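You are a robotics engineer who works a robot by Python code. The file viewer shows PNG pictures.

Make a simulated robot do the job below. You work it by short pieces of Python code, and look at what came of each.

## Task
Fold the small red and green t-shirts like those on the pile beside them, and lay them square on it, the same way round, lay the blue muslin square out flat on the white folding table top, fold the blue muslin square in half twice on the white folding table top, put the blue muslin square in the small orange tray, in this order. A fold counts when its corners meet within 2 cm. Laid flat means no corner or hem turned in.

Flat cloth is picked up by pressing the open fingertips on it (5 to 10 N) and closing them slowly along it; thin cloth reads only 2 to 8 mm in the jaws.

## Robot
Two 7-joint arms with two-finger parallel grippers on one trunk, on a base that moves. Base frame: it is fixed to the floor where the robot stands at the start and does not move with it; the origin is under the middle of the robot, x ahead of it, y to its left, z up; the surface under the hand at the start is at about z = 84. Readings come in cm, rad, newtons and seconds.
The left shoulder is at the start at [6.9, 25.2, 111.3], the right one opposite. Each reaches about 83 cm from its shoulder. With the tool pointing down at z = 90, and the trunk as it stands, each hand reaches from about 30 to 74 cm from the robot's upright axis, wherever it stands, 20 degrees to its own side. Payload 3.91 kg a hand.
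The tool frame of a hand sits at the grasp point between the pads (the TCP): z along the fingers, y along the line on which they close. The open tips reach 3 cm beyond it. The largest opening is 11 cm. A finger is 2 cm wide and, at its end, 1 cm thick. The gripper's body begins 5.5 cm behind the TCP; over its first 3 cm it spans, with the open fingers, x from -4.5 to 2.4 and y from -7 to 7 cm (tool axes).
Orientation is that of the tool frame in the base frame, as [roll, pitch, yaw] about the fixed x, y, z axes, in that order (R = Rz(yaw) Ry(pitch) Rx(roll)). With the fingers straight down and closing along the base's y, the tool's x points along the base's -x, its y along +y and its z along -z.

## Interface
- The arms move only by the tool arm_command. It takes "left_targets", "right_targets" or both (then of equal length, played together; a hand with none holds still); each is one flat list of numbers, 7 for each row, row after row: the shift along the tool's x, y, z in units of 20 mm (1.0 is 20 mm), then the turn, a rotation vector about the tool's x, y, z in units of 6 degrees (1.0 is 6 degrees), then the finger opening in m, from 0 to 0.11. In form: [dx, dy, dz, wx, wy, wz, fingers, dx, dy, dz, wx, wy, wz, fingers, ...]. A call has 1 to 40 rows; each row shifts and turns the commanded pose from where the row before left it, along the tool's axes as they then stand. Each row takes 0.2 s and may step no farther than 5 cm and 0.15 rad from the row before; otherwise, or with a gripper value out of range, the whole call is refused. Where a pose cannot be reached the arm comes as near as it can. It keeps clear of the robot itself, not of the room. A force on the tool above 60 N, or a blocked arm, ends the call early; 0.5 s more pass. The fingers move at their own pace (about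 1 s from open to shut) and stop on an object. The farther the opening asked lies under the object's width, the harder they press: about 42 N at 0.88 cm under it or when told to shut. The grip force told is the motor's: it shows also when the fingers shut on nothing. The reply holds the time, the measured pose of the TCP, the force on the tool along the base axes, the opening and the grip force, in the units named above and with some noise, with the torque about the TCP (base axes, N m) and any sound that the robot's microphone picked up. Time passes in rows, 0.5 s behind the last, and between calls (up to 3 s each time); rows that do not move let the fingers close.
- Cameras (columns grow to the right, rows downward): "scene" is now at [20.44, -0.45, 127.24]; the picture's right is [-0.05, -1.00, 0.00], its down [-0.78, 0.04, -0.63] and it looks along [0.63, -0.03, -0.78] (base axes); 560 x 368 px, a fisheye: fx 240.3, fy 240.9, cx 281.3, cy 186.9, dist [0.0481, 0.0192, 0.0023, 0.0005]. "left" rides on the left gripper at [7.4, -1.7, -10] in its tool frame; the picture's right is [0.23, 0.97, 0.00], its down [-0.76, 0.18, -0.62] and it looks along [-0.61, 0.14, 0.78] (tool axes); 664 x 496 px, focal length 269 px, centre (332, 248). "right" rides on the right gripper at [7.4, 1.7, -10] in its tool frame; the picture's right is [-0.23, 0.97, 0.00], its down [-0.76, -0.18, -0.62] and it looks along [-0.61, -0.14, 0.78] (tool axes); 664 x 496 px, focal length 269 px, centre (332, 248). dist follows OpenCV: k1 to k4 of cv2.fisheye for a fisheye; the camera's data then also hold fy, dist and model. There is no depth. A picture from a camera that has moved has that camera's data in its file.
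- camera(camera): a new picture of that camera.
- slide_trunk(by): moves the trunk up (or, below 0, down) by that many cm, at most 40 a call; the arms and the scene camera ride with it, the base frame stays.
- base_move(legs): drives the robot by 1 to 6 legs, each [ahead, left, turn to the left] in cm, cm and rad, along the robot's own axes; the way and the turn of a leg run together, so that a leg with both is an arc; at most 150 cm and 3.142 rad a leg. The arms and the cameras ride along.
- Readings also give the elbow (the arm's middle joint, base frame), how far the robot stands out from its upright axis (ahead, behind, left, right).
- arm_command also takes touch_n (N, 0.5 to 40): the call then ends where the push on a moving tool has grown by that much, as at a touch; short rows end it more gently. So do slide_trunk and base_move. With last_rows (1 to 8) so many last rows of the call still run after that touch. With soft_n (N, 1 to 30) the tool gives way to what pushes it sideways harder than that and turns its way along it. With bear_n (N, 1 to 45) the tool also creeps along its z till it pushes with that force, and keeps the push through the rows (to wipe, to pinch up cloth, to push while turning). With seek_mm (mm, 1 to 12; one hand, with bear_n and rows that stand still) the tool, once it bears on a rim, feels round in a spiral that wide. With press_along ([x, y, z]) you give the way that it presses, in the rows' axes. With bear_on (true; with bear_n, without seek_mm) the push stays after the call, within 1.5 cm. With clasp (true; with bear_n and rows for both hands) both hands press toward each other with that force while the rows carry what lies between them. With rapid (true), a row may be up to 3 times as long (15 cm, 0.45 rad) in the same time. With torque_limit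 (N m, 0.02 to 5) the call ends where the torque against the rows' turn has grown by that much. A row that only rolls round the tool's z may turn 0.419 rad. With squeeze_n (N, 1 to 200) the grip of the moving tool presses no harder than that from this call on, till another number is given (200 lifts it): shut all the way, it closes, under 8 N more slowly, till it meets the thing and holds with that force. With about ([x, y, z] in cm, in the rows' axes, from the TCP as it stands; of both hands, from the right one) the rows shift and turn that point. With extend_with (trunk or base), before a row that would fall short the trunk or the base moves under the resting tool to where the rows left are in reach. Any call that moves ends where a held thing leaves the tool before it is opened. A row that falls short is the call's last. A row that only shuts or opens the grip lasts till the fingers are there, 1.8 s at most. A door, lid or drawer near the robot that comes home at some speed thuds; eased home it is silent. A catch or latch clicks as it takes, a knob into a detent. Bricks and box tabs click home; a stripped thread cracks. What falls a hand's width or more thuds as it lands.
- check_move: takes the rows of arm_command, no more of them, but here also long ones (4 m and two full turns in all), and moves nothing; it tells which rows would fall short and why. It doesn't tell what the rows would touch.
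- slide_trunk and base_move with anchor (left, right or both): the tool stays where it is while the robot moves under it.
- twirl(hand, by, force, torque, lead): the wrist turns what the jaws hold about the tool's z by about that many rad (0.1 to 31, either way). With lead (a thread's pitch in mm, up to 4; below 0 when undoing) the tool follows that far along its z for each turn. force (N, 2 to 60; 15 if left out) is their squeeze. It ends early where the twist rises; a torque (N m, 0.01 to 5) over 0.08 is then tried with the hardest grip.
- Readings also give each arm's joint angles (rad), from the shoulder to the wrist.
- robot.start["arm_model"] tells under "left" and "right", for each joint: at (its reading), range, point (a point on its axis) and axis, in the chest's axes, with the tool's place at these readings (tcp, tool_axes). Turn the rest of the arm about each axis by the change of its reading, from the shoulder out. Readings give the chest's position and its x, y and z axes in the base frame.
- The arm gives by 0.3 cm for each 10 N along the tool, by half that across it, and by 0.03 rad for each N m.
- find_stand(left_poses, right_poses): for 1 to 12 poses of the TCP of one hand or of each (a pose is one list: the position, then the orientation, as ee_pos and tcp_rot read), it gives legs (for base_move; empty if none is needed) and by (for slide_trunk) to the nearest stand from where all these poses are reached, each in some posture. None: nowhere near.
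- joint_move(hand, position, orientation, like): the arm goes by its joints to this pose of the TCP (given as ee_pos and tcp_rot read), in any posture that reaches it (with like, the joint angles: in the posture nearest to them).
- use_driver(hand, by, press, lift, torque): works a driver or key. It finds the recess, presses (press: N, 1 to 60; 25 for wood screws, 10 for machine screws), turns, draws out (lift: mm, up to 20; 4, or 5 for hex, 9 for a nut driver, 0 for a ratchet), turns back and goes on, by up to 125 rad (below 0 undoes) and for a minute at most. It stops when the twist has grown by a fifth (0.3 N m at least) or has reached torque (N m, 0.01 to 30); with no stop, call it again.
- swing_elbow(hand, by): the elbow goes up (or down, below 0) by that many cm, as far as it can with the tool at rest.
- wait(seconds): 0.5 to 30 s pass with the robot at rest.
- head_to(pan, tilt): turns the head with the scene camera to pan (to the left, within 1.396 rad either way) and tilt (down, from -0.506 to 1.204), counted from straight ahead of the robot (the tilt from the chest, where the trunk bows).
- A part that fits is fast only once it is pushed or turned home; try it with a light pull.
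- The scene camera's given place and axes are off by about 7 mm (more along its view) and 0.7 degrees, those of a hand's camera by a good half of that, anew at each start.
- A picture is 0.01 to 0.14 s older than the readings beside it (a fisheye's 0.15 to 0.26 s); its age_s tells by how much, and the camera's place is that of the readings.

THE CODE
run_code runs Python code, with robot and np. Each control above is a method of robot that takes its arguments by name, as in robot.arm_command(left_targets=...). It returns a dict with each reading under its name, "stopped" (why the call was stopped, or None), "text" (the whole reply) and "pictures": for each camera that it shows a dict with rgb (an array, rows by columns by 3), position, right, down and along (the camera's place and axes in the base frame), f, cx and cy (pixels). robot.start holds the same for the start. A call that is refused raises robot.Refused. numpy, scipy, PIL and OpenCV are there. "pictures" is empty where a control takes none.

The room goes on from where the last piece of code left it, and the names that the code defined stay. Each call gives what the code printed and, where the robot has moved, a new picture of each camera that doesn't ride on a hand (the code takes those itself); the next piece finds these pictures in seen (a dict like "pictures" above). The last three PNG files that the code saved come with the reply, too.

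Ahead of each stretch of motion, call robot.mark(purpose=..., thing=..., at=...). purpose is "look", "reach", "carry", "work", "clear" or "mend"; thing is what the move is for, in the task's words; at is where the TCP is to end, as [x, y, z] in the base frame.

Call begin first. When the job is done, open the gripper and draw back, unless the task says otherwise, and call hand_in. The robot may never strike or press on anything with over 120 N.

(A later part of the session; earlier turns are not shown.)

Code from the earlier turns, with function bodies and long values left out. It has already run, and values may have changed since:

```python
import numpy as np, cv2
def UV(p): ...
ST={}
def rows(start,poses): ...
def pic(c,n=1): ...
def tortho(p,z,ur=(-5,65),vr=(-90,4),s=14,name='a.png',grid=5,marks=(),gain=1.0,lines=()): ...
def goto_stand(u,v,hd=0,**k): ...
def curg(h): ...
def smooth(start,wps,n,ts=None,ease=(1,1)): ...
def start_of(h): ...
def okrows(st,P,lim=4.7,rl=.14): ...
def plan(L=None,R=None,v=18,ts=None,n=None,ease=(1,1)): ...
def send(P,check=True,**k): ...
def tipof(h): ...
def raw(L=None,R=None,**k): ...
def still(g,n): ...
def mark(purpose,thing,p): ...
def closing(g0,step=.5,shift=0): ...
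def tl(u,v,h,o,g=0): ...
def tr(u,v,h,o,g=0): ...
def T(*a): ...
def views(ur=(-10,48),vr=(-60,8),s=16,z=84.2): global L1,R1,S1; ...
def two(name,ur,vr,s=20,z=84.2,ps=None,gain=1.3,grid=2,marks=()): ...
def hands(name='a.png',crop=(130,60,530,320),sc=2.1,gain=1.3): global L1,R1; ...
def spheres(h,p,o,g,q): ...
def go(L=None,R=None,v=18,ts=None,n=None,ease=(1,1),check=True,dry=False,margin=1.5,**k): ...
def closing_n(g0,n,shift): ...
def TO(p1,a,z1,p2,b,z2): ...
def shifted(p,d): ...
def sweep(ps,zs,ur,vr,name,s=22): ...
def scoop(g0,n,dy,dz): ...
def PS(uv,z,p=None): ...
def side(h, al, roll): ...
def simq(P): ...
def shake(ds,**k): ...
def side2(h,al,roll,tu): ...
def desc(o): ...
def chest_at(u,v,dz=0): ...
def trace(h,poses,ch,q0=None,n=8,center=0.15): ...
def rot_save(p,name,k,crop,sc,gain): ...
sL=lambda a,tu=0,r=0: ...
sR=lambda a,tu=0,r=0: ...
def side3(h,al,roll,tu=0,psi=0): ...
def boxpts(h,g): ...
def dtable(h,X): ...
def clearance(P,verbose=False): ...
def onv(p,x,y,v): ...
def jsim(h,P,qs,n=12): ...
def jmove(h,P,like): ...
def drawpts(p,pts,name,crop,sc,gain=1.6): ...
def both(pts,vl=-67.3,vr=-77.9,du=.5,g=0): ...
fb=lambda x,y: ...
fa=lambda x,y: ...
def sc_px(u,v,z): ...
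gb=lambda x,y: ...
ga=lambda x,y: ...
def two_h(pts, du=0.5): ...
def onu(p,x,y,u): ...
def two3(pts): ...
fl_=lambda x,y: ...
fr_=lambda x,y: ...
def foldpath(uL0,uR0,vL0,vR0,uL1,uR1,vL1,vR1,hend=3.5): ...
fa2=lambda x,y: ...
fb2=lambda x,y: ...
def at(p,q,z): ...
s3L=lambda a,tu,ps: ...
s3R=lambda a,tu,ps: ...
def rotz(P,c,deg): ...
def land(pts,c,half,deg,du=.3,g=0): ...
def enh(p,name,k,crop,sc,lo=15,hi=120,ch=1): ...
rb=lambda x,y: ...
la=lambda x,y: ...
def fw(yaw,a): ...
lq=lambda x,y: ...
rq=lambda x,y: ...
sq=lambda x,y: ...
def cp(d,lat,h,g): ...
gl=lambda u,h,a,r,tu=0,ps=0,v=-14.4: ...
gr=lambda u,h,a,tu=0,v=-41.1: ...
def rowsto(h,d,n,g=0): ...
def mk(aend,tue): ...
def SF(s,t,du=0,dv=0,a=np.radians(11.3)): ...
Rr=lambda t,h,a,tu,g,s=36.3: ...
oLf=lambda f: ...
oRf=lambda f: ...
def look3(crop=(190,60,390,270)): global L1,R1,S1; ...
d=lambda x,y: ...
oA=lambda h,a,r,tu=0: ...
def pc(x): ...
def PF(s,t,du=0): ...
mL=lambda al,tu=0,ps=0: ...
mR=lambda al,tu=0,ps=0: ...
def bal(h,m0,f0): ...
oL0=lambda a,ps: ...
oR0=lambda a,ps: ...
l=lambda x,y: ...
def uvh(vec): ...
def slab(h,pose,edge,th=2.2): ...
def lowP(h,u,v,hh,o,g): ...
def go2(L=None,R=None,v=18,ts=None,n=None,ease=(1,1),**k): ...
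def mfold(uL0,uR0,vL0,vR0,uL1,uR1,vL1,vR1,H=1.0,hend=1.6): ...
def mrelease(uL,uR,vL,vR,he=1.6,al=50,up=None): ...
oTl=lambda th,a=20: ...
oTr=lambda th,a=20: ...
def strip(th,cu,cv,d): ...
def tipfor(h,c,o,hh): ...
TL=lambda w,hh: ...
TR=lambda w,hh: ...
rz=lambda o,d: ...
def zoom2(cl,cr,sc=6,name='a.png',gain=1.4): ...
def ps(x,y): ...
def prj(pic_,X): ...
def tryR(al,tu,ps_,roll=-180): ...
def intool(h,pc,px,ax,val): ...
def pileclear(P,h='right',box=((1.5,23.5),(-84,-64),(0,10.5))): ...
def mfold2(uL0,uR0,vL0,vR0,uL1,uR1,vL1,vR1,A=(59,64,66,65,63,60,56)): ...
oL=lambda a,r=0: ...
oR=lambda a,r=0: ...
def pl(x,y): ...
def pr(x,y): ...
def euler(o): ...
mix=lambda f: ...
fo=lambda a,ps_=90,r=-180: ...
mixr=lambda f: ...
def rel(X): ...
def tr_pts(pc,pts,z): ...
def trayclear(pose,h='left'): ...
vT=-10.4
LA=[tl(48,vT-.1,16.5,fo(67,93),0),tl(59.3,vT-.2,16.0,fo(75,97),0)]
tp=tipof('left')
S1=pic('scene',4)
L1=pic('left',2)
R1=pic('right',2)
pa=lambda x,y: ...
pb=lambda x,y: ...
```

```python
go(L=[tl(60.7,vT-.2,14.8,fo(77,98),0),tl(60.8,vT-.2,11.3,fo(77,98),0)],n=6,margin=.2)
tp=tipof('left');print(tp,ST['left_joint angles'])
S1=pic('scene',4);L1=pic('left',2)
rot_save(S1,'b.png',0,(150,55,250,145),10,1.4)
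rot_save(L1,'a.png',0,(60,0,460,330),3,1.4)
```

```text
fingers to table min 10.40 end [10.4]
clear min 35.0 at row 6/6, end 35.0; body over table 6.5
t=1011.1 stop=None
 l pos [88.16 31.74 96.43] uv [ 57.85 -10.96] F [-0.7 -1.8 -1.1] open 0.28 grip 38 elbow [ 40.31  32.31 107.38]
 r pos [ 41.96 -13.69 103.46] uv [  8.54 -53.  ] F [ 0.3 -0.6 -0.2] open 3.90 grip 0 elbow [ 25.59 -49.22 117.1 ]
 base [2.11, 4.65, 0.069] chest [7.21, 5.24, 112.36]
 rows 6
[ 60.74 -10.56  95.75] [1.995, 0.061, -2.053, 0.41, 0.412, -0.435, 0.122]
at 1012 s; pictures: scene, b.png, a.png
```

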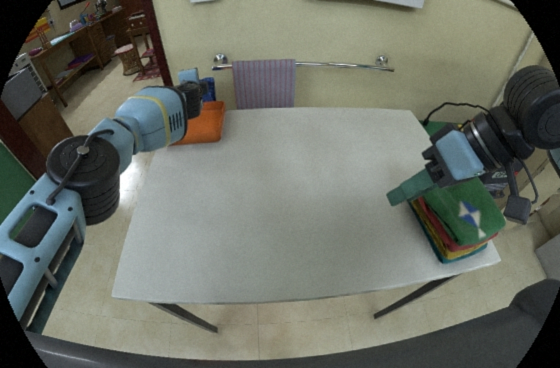

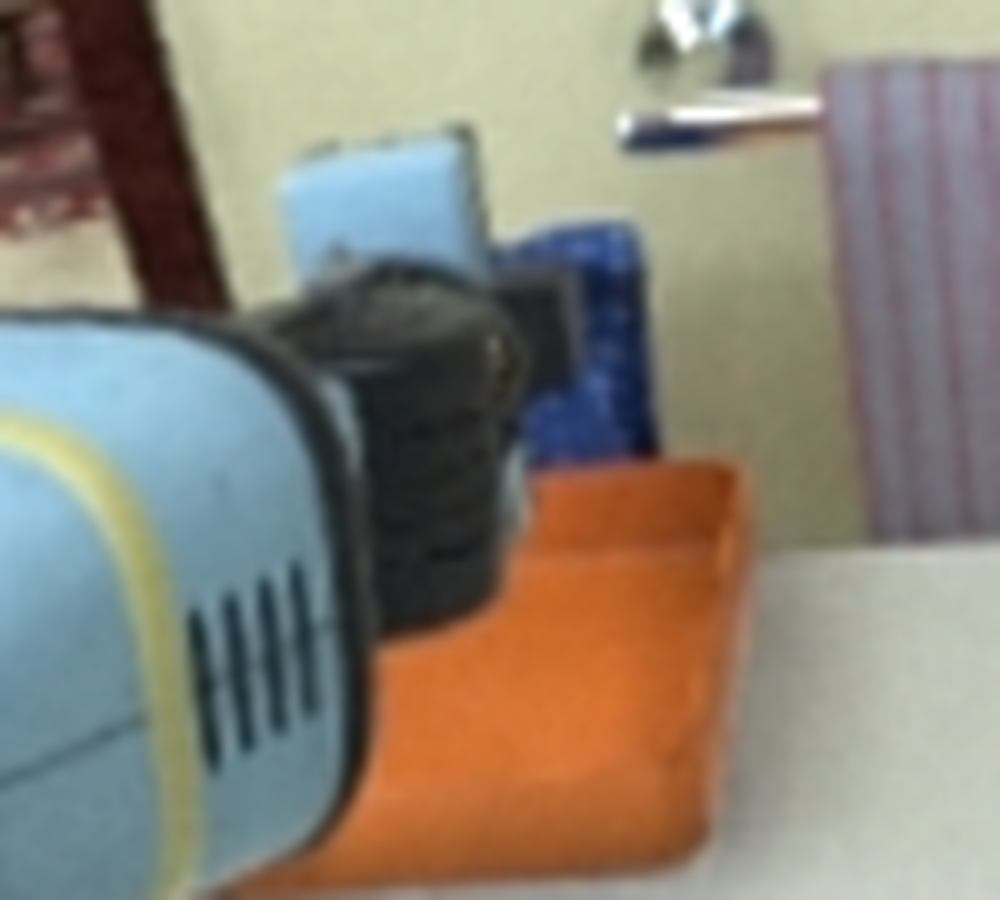

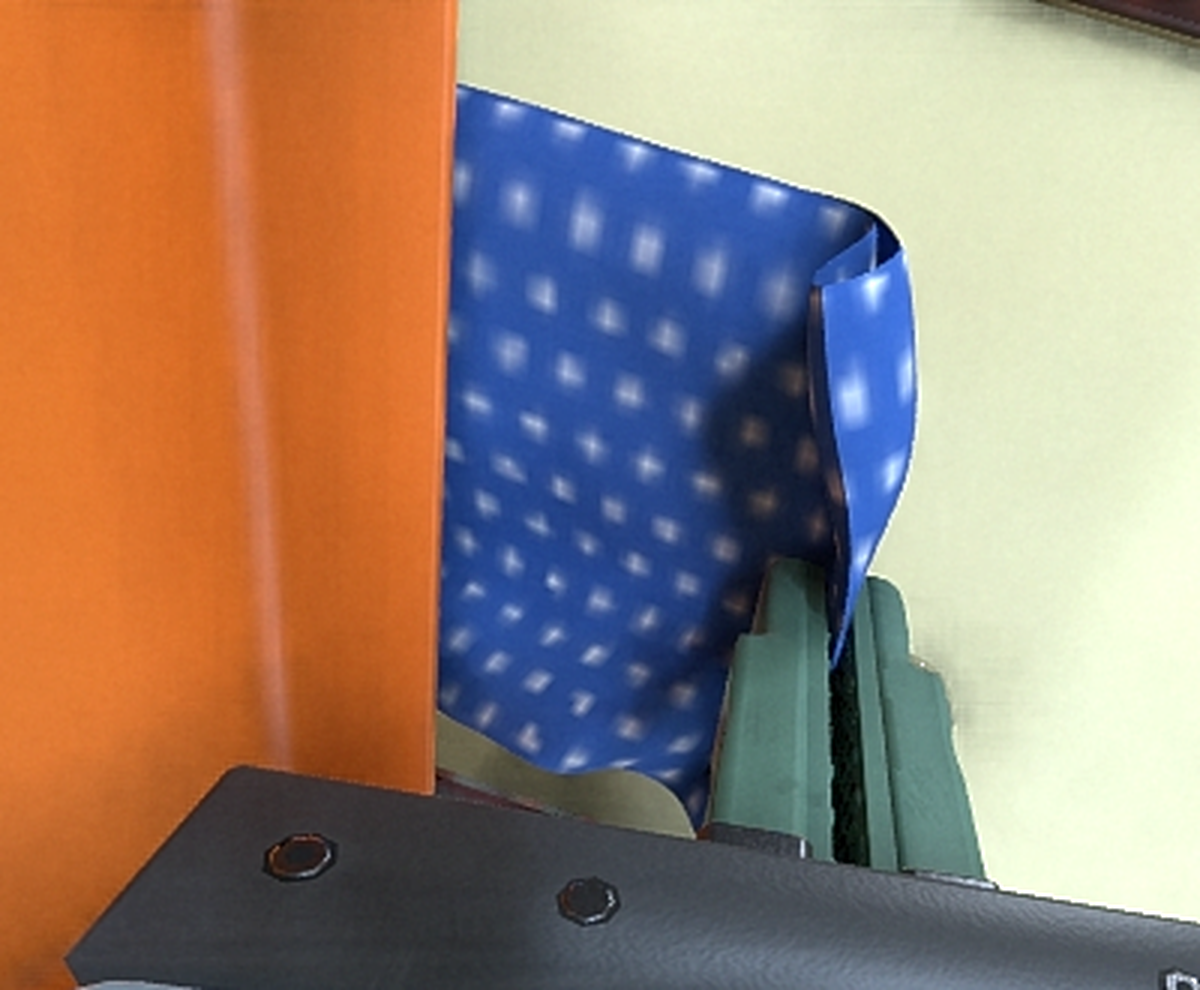

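```python
for z in(87.9,88.4,88.9): print(z,[at(L1,pa(*q),z) for q in[(457,20),(445,400),(434,780)]])
for z in(84.6,84.9,85.2): print('floor line',z,[at(L1,pa(*q),z) for q in[(220,20),(255,400),(282,750)]])
LB=[tl(57.8,vT-.1,10.6,fo(66,95),0),tl(55.0,vT,8.3,fo(55,92),0),tl(52.8,vT,5.3,fo(46,90),0)]
print([trayclear(q) for q in LB])
go(L=LB,n=12,margin=.2)
tp=tipof('left');print(tp)
S1=pic('scene',4);L1=pic('left',2)
rot_save(S1,'b.png',0,(145,70,245,160),10,1.4)
rot_save(L1,'a.png',0,(0,0,520,330),3,1.4)
```

```text
87.9 [array([61.2, -3.6]), array([61.3, -9.2]), array([ 61.5, -18. ])]
88.4 [array([60.4, -3.7]), array([60.5, -8.9]), array([ 60.7, -17.3])]
88.9 [array([59.6, -3.8]), array([59.7, -8.7]), array([ 59.8, -16.7])]
floor line 84.6 [array([60.4, -4.6]), array([ 60.5, -10.1]), array([ 60.6, -18. ])]
floor line 84.9 [array([60. , -4.6]), array([ 60.2, -10. ]), array([ 60.3, -17.7])]
floor line 85.2 [array([59.7, -4.6]), array([59.9, -9.9]), array([ 59.9, -17.4])]
[{'fing': (6.0, 9.8), 'body': (4.9, 7.8)}, {'fing': (5.7, 7.6), 'body': (3.6, 7.5)}, {'fing': (5.6, 4.7), 'body': (2.6, 6.3)}]
fingers to table min 4.68 end [4.68]
clear min 35.9 at row 1/12, end 40.0; body over table 6.3
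t=1014.3 stop=None
 l pos [80.88 31.73 91.95] uv [ 50.59 -10.46] F [-0.2 -1.3 -1. ] open 0.28 grip 38 elbow [ 39.    40.61 112.59]
 r pos [ 41.96 -13.69 103.45] uv [  8.54 -53.  ] F [-0.1 -0.5  0.2] open 3.90 grip 0 elbow [ 25.61 -49.21 117.01]
 base [2.11, 4.65, 0.069] chest [7.23, 5.23, 112.25]
 rows 12
[ 52.74 -10.46  89.87]
at 1014 s; pictures: scene, b.png, a.png
```

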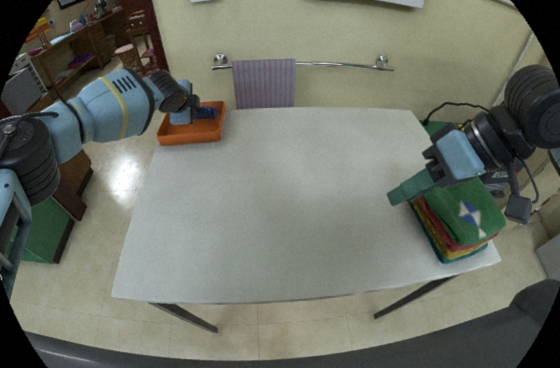

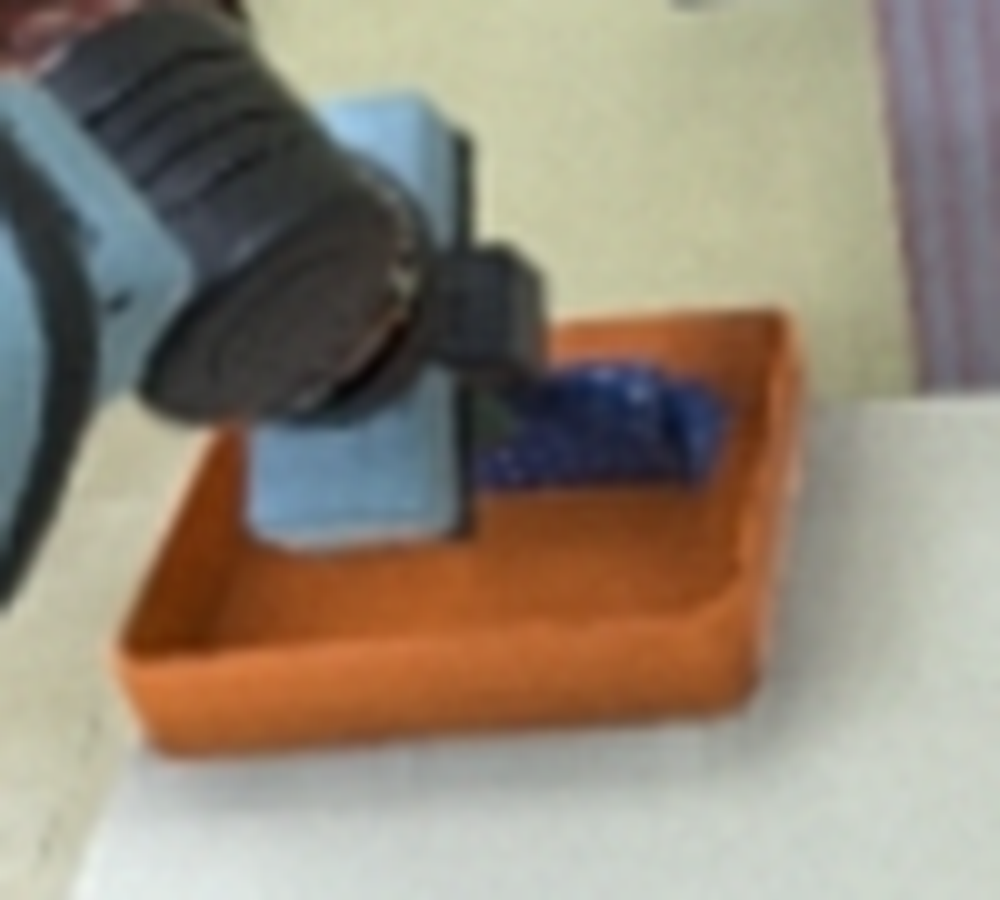

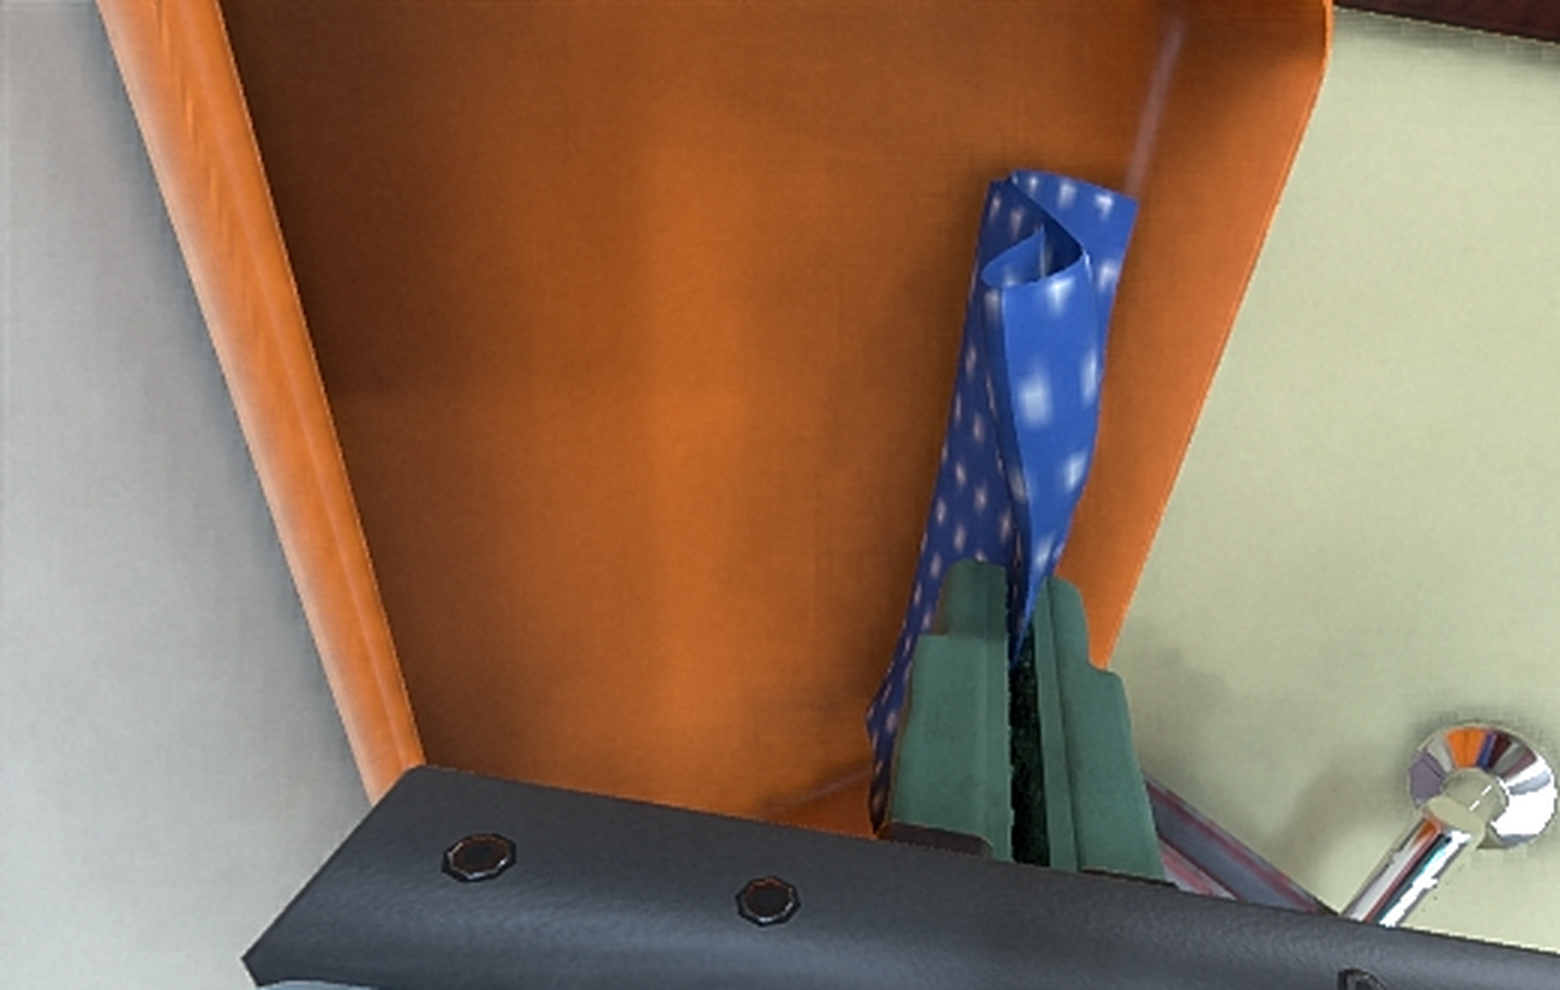

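```python
pa=lambda x,y:(x/3,y/3)
for z in(88.2,88.6,89): print(z,'near rim',[at(L1,pa(*q),z) for q in[(222,20),(325,390),(420,750)]],'far rim',[at(L1,pa(*q),z) for q in[(1325,70),(1112,660)]])
print('near base',[at(L1,pa(*q),84.7) for q in[(105,20),(365,790)]])
for z in(85,85.6): print(z,'hem left',at(L1,pa(1137,203),z),'floor line',at(L1,pa(1172,40),z),at(L1,pa(1135,180),z),'right belly',at(L1,pa(866,715),z),'left belly',at(L1,pa(1012,172),z))
print('left wall floor',at(L1,pa(1180,5),85.0),'right wall floor',at(L1,pa(810,800),85))
```

```text
88.2 near rim [array([43.7, -4.1]), array([43.8, -6.8]), array([ 43.8, -11.3])] far rim [array([60.3, -1.3]), array([ 61.1, -15.1])]
88.6 near rim [array([43.6, -4.1]), array([43.7, -6.7]), array([ 43.7, -10.9])] far rim [array([59.6, -1.4]), array([ 60.3, -14.6])]
89 near rim [array([43.6, -4.1]), array([43.6, -6.5]), array([ 43.6, -10.6])] far rim [array([58.8, -1.5]), array([ 59.5, -14.1])]
near base [array([43.5, -4.7]), array([ 43.5, -14.7])]
85 hem left [60.2 -4.2] floor line [59.7 -1.5] [59.9 -3.8] right belly [ 54.6 -17. ] left belly [55.9 -4.2]
85.6 hem left [59.3 -4.2] floor line [58.9 -1.5] [59.  -3.8] right belly [ 54.  -16.4] left belly [55.2 -4.2]
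left wall floor [59.7 -0.9] right wall floor [ 53.  -19.5]
at 1014 s; pictures: none, as the robot has not moved
```

```python
print([intool('left',L1,pa(*q),0,1.0) for q in[(945,575),(940,632),(918,637),(905,720),(890,822),(1003,570),(1010,850)]])
def trayclear(pose,h='left'):
    p,o,g=pose;M=o.as_matrix()
    def box(xs,ys,zs): return np.array([[x,y,z] for x in xs for y in ys for z in zs])
    parts={'fing':np.vstack([box([-1,1],[s*g/2,s*(g/2+.5),s*(g/2+1)],np.linspace(0,3,7)) for s in (1,-1)]+[box([-1,1],[s*g/2,s*(g/2+1),s*(g/2+1.9)],np.linspace(-5.5,.7,32)) for s in (1,-1)]),
           'body':np.vstack([box(np.linspace(-4.5,2.4,4),np.linspace(-7,7,29),np.linspace(-8.5,-5.5,7)),box(np.linspace(-4.5,4.5,4),np.linspace(-7,7,29),np.linspace(-12.5,-8.5,9))])}
    walls=[((43.3,43.8),(-19.9,-.9)),((59.8,60.3),(-19.9,-.9)),((43,60),(-1.5,-.9)),((43,60),(-19.9,-19.3))]
    out={}
    for k,Q in parts.items():
        X=p+Q@M.T;Y=np.array([np.r_[UV(x),x[2]-84.4] for x in X]);d=1e9
        for (a,b) in walls:
            lo=np.array([a[0],b[0],0]);hi=np.array([a[1],b[1],4.3]);d=min(d,np.linalg.norm(np.maximum(0,np.maximum(lo-Y,Y-hi)),axis=1).min())
        out[k]=(round(float(d),1),round(float(Y[:,2].min()),1))
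    return out
LC=[tl(51.1,vT,3.2,fo(41,90),0),tl(49.8,vT,1.8,fo(38,90),0)]
LD=[lowP('left',u,vT,h,fo(a,90),g) for u,h,a,g in[(49.8,1.8,37,2.0),(48.8,1.5,30,2.3),(47.9,1.45,25,2.3),(47.2,3.6,25,2.3),(45.8,8.5,28,2.6)]]
print([trayclear(q) for q in LC+LD])
go(L=LC+LD,dry=True,margin=.2,v=5)
go(L=LC,n=6,margin=.2,touch_n=4)
tp=tipof('left');print(tp)
S1=pic('scene',4);L1=pic('left',2)
rot_save(S1,'b.png',0,(145,70,245,160),10,1.4)
rot_save(L1,'a.png',0,(0,0,520,330),3,1.4)
```

```text
[array([ 1.  , -1.2 ,  2.02]), array([ 1.  , -1.18,  0.17]), array([ 1.  , -1.49, -0.1 ]), array([ 1.  , -1.49, -2.12]), array([ 1.  , -1.49, -3.97]), array([ 1.  , -0.2 ,  2.69]), array([ 1.  , -0.15, -4.07])]
[{'fing': (3.0, 2.6), 'body': (2.6, 5.1)}, {'fing': (1.4, 1.3), 'body': (2.6, 4.3)}, {'fing': (1.4, 1.3), 'body': (2.7, 5.1)}, {'fing': (1.1, 1.1), 'body': (3.4, 6.0)}, {'fing': (0.7, 1.1), 'body': (4.1, 6.8)}, {'fing': (1.0, 3.3), 'body': (6.3, 8.9)}, {'fing': (4.0, 8.1), 'body': (11.1, 13.4)}]
fingers to table min 1.10 end [8.13]
clear min 39.3 at row 13/24, end 40.3; body over table 4.3
  every row is in reach
fingers to table min 1.28 end [1.28]
clear min 40.0 at row 3/6, end 40.0; body over table 4.3
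t=1016.5 stop=None
 l pos [78.35 31.65 88.63] uv [ 48.06 -10.36] F [ 0.2 -1.1 -0.5] open 0.30 grip 38 elbow [ 38.8  41.1 112. ]
 r pos [ 41.96 -13.7  103.45] uv [  8.54 -53.01] F [ 0.2 -0.6 -0.1] open 3.90 grip 0 elbow [ 25.59 -49.19 117.09]
 base [2.11, 4.65, 0.069] chest [7.22, 5.22, 112.28]
 rows 6
[ 49.91 -10.36  86.27]
at 1017 s; pictures: scene, b.png, a.png
```

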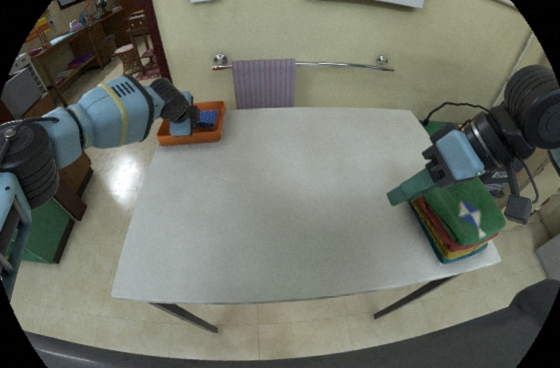

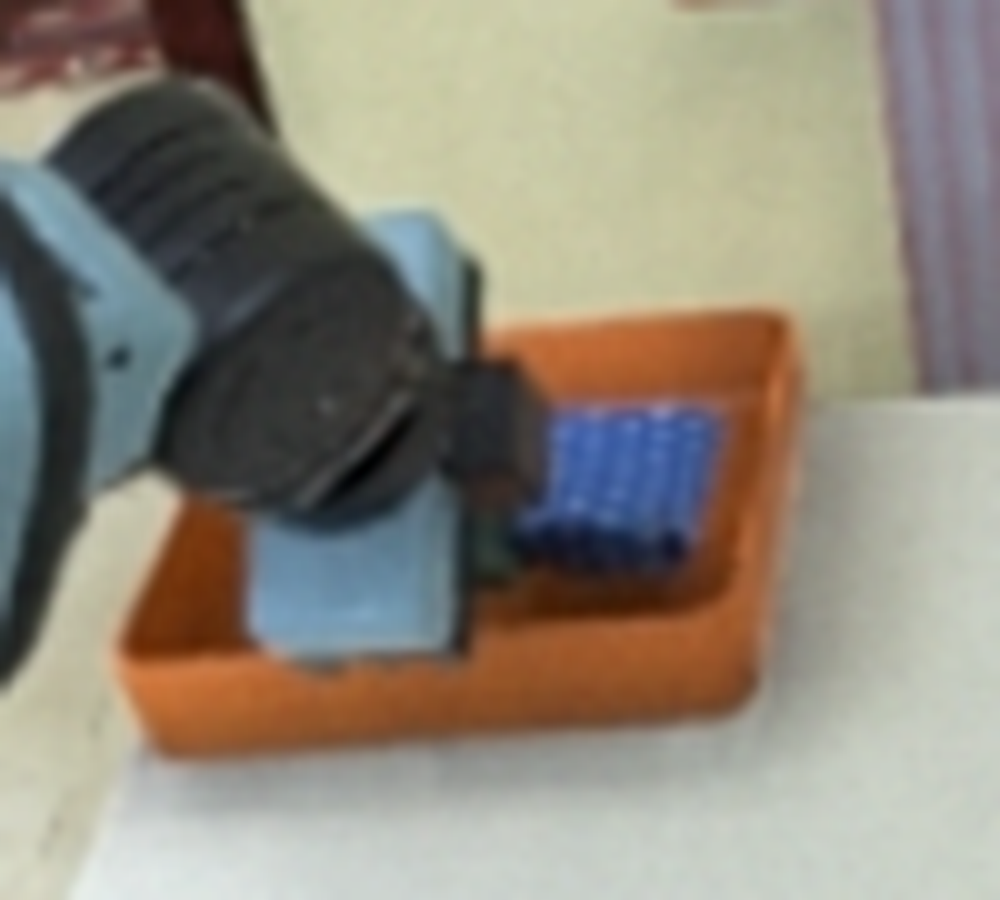

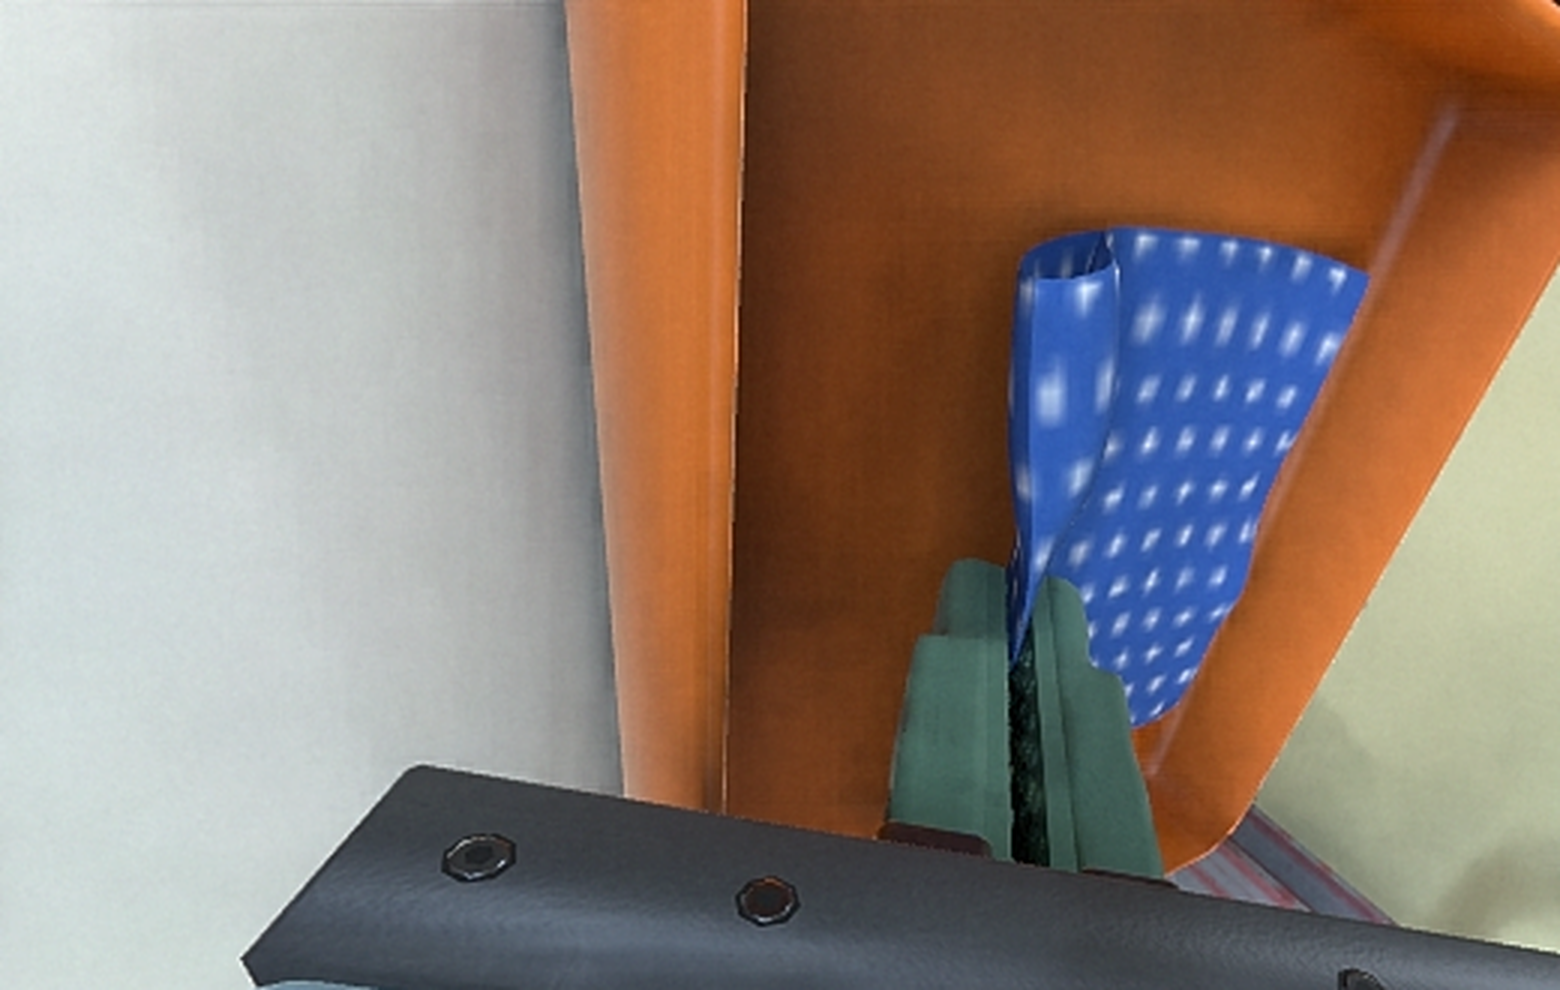

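```python
for z in(88.2,88.6,89): print(z,'near rim',[at(L1,pa(*q),z) for q in[(745,20),(725,810)]])
LD=[lowP('left',u,vT,h,fo(a,90),g) for u,h,a,g in[(49.8,1.8,37,2.0),(48.7,1.5,31,2.3),(47.6,1.45,26,2.3),(46.9,3.6,25,2.3),(45.6,8.5,28,2.6)]]
print([trayclear(q) for q in LD])
mark('clear','blue muslin square',LD[-1])
go(L=LD[:1],n=3,margin=.2)
go(L=LD[1:3],n=7,margin=.2,touch_n=4)
S1=pic('scene',4);L1=pic('left',2)
rot_save(S1,'b.png',0,(145,70,245,160),10,1.4)
rot_save(L1,'a.png',0,(150,0,560,330),3,1.4)
```

```text
88.2 near rim [array([43.7, -3.1]), array([ 43.8, -11.4])]
88.6 near rim [array([43.5, -3.2]), array([ 43.6, -10.9])]
89 near rim [array([43.3, -3.2]), array([ 43.4, -10.5])]
[{'fing': (1.4, 1.3), 'body': (2.7, 5.1)}, {'fing': (0.9, 1.1), 'body': (3.4, 5.9)}, {'fing': (0.3, 1.1), 'body': (4.1, 6.6)}, {'fing': (0.8, 3.3), 'body': (6.4, 8.9)}, {'fing': (3.9, 8.1), 'body': (11.2, 13.4)}]
fingers to table min 1.26 end [1.3]
clear min 39.9 at row 3/3, end 39.9; body over table 4.5
t=1017.5 stop=None
 l pos [78.99 31.71 89.24] uv [ 48.7  -10.34] F [-0.2 -1.1 -0.9] open 2.00 grip 0 elbow [ 39.11  40.31 111.8 ]
 r pos [ 41.96 -13.69 103.45] uv [  8.54 -53.  ] F [ 0.1 -0.6  0. ] open 3.90 grip 0 elbow [ 25.59 -49.19 117.09]
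 base [2.11, 4.65, 0.069] chest [7.22, 5.23, 112.28]
 rows 3
fingers to table min 1.09 end [1.11]
clear min 39.6 at row 7/7, end 39.6; body over table 5.1
t=1019.5 stop=None
 l pos [77.65 31.52 89.22] uv [ 47.35 -10.44] F [ 0.2 -0.8 -1. ] open 2.30 grip 0 elbow [ 39.72  37.91 111.09]
 r pos [ 41.96 -13.69 103.45] uv [  8.54 -53.  ] F [ 0.2 -0.6  0.1] open 3.90 grip 0 elbow [ 25.59 -49.19 117.09]
 base [2.11, 4.65, 0.069] chest [7.22, 5.23, 112.28]
 rows 7
at 1020 s; pictures: scene, b.png, a.png
```

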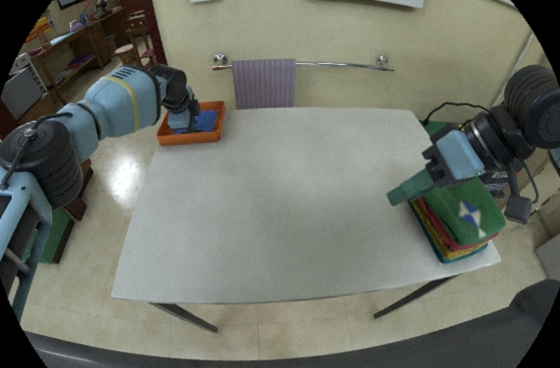

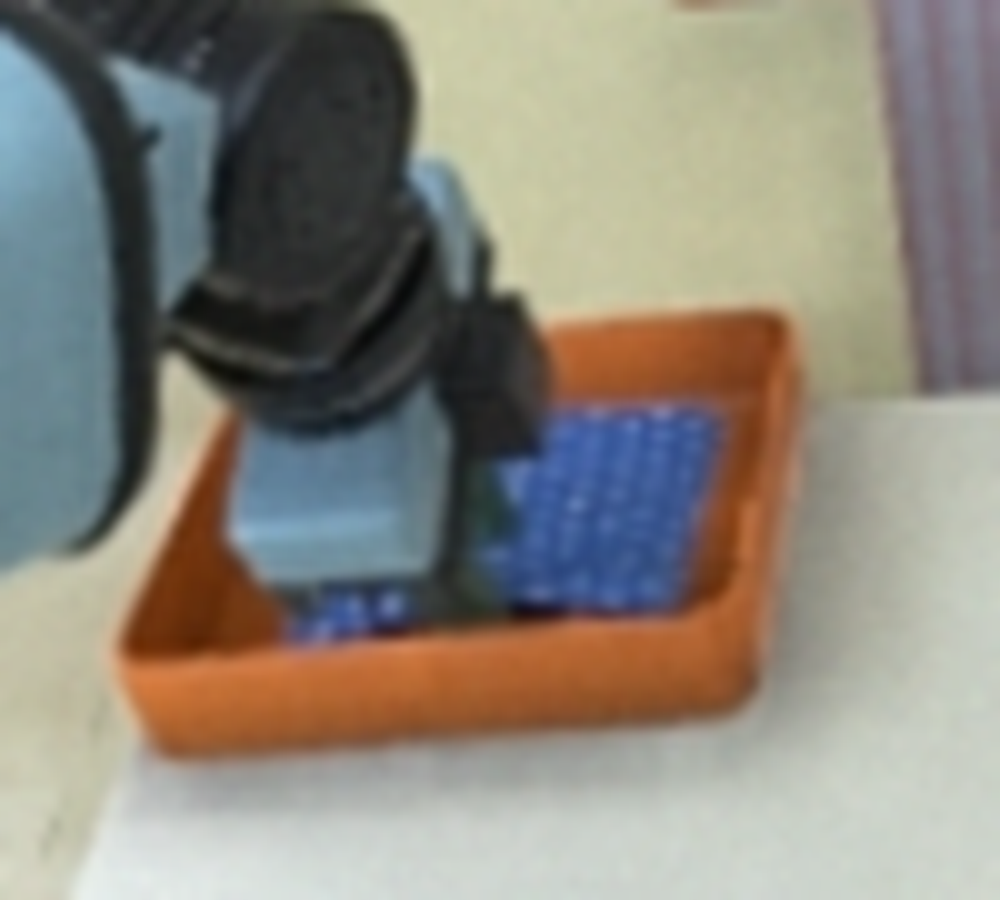

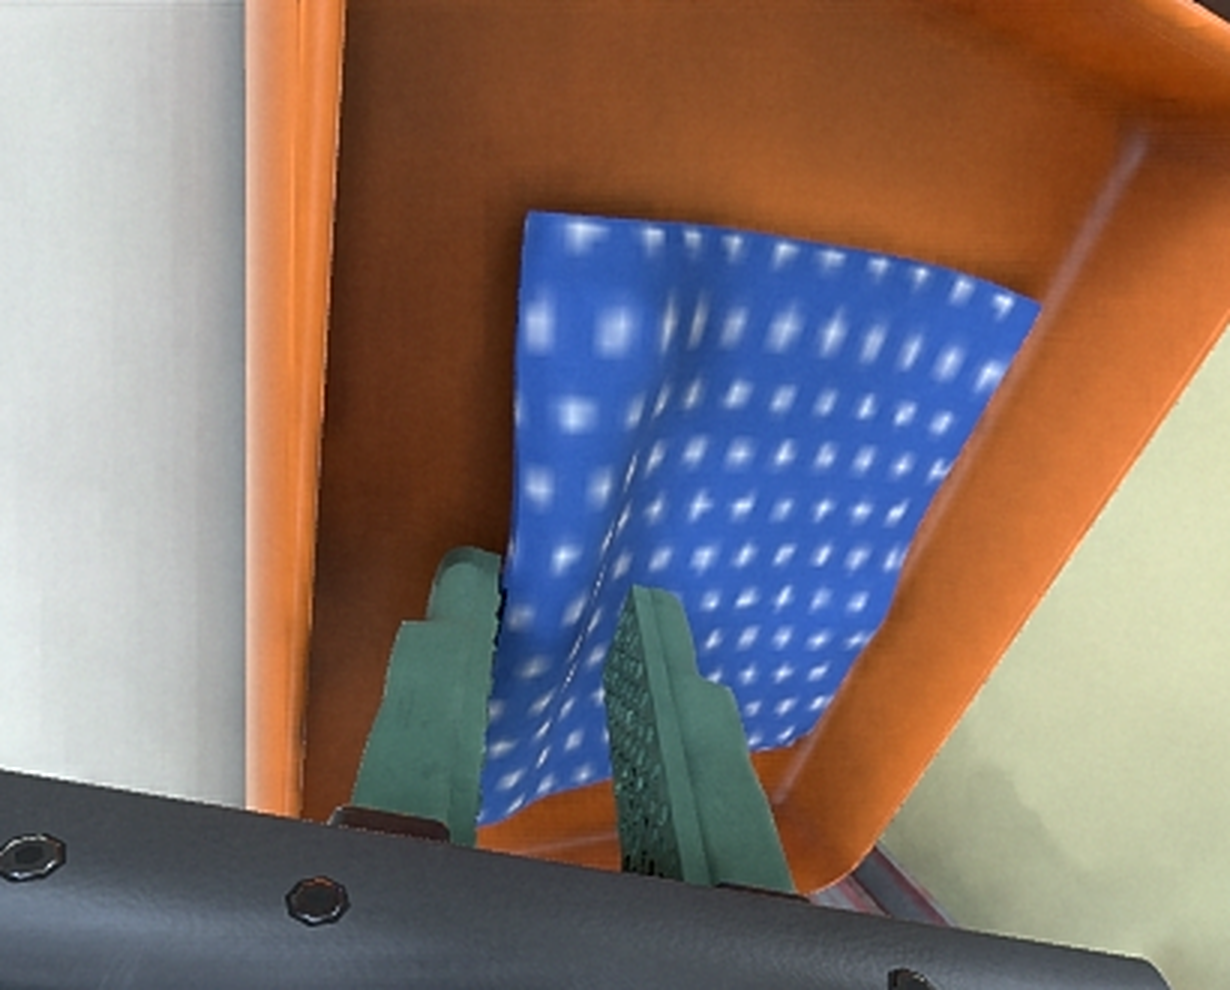

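```python
go(L=LD[3:],n=6,margin=.2)
S1=pic('scene',5);L1=pic('left',3)
rot_save(S1,'b.png',0,(145,70,245,160),10,1.4)
rot_save(L1,'a.png',0,(150,0,500,300),4,1.4)
```

```text
fingers to table min 1.79 end [8.13]
clear min 39.7 at row 1/6, end 40.3; body over table 7.4
t=1021.1 stop=None
 l pos [75.64 31.37 96.23] uv [ 45.33 -10.44] F [ 0.1 -0.8 -0.8] open 2.60 grip 0 elbow [ 38.21  41.7  116.41]
 r pos [ 41.96 -13.69 103.45] uv [  8.54 -53.  ] F [ 0.3 -0.6  0. ] open 3.90 grip 0 elbow [ 25.59 -49.19 117.09]
 base [2.11, 4.65, 0.069] chest [7.22, 5.23, 112.35]
 rows 6
at 1021 s; pictures: scene, b.png, a.png
```

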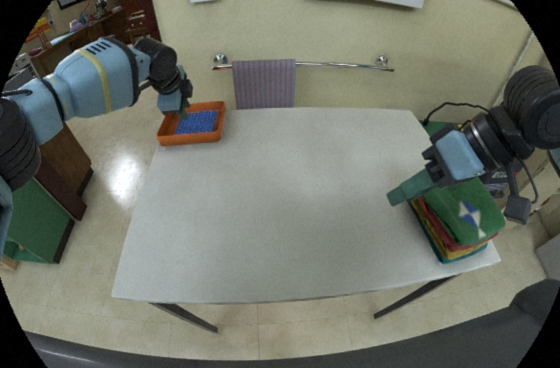

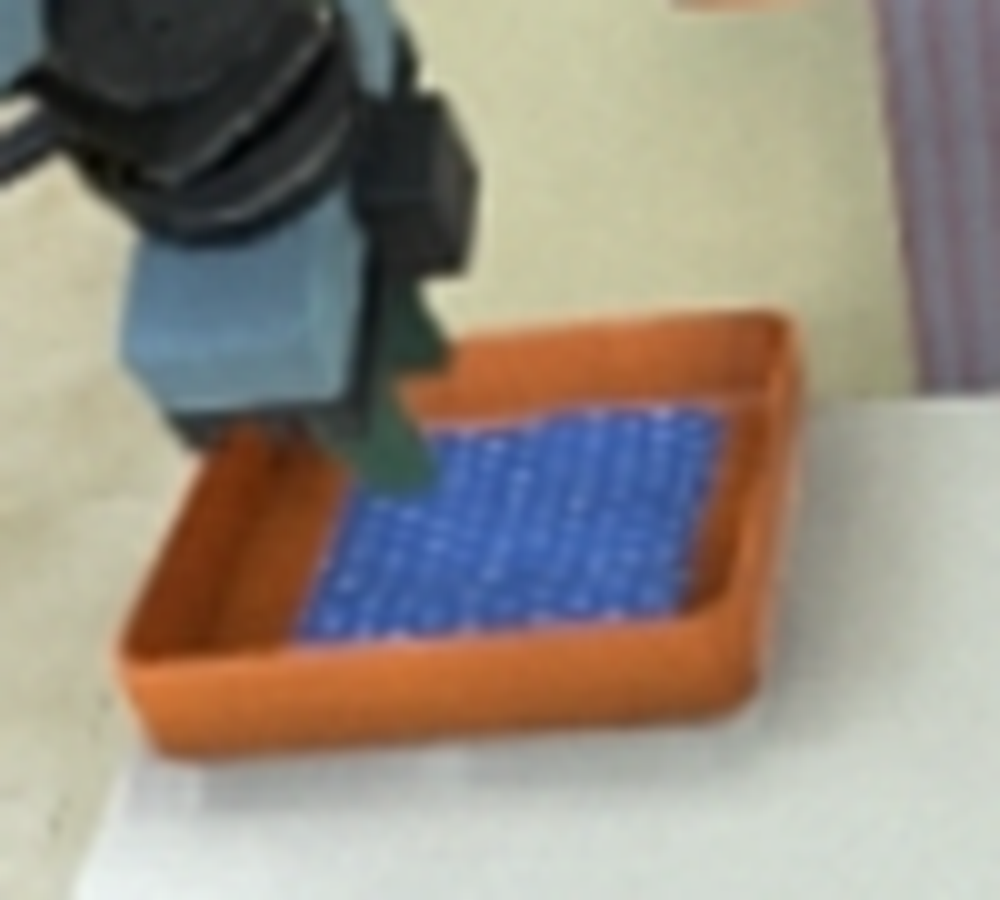

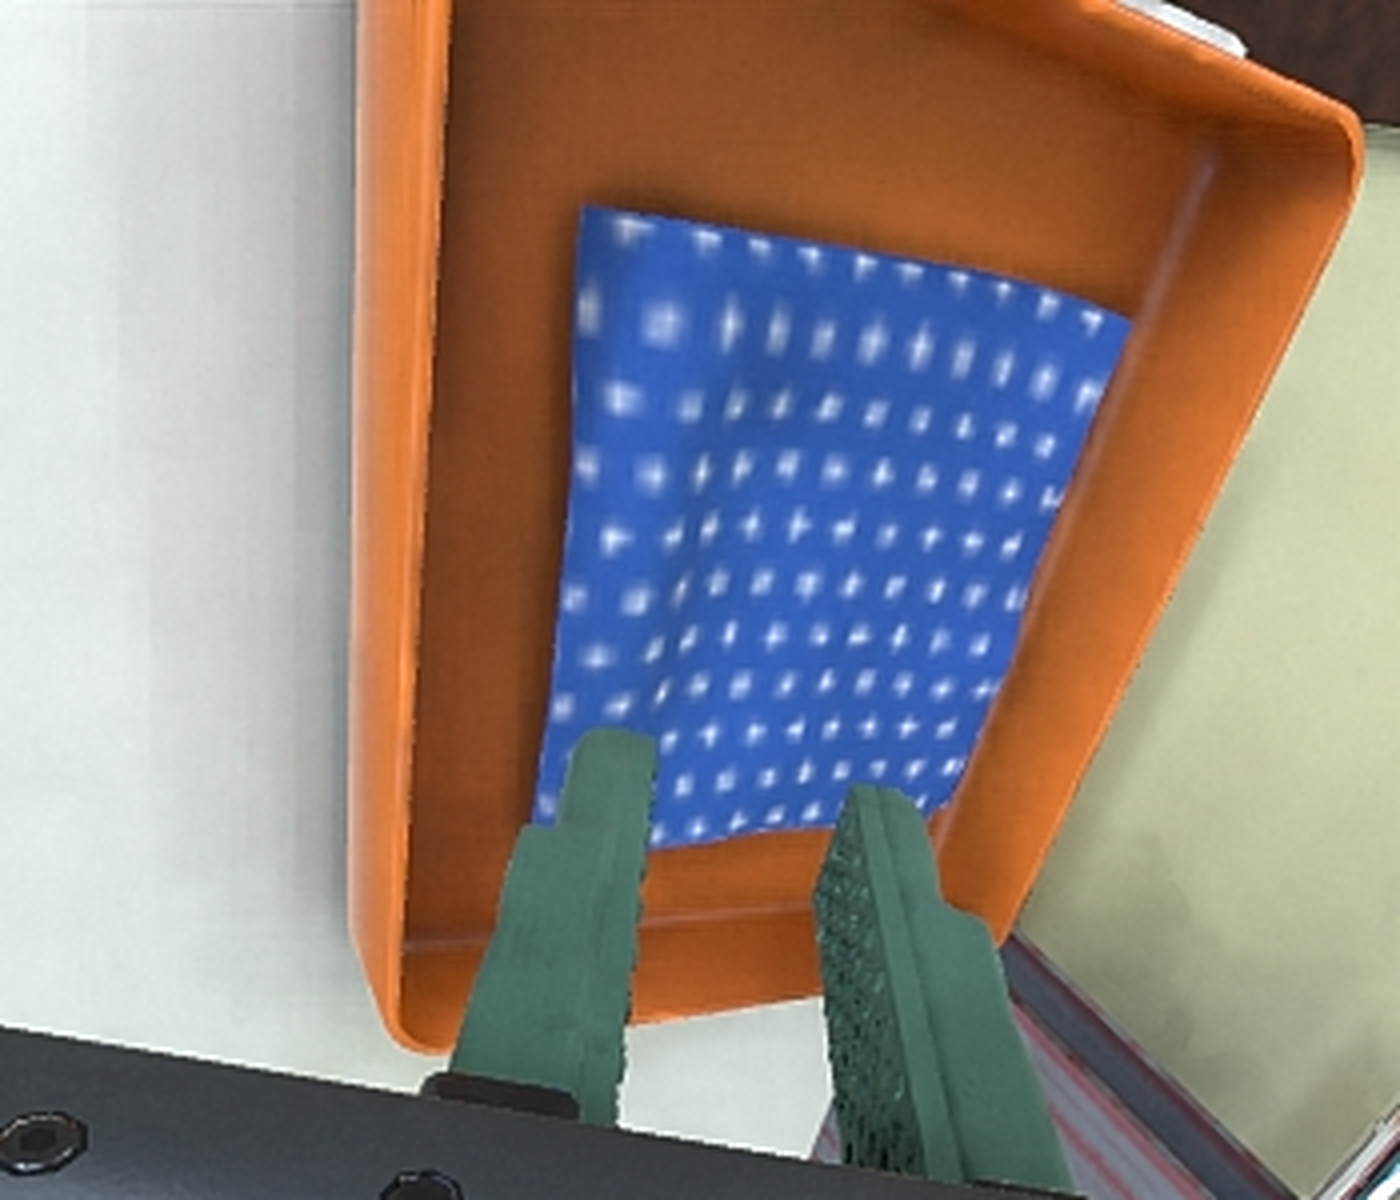

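```python
pa=lambda x,y:(150+x/4,y/4)
for nm,q,zs in(('fold left',(583,206),(85.6,86.2)),('hem left',(1134,320),(85.2,85.6)),('hem right',(948,805),(85.2,85.6)),('fold right',(533,822),(85.6,86.2)),('fold mid',(567,520),(85.6,86.2)),('hem mid',(1040,560),(85.2,85.6)),('right side',(750,835),(85.4,85.8))):
    print(nm,[at(L1,pa(*q),z) for z in zs])
# dots along the left edge: spacing
D=[(630,230),(708,240),(760,247),(810,255),(862,262),(910,270),(960,279),(1003,292),(1048,303),(1092,318)]
print([at(L1,pa(*q),85.5)[0] for q in D])
rot_save(L1,'a.png',0,(380,50,460,130),14,1.6)
tortho(shifted(L1,np.zeros(3)),85.5,name='d.png',ur=(40,64),vr=(-23,2),s=40,gain=1.3)
```

```text
fold left [array([46.6, -4.5]), array([46.4, -4.5])]
hem left [array([59.1, -4.1]), array([58.7, -4.1])]
hem right [array([ 59.6, -15.9]), array([ 59.1, -15.6])]
fold right [array([ 47.3, -15.5]), array([ 47. , -15.2])]
fold mid [array([47.1, -9.2]), array([46.8, -9. ])]
hem mid [array([59.3, -9.1]), array([58.8, -9. ])]
right side [array([ 53.2, -16.4]), array([ 52.9, -16.1])]
[np.float64(47.5), np.float64(48.9), np.float64(49.8), np.float64(50.8), np.float64(51.9), np.float64(53.0), np.float64(54.1), np.float64(55.2), np.float64(56.4), np.float64(57.7)]
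at 1021 s; pictures: a.png, d.png
```

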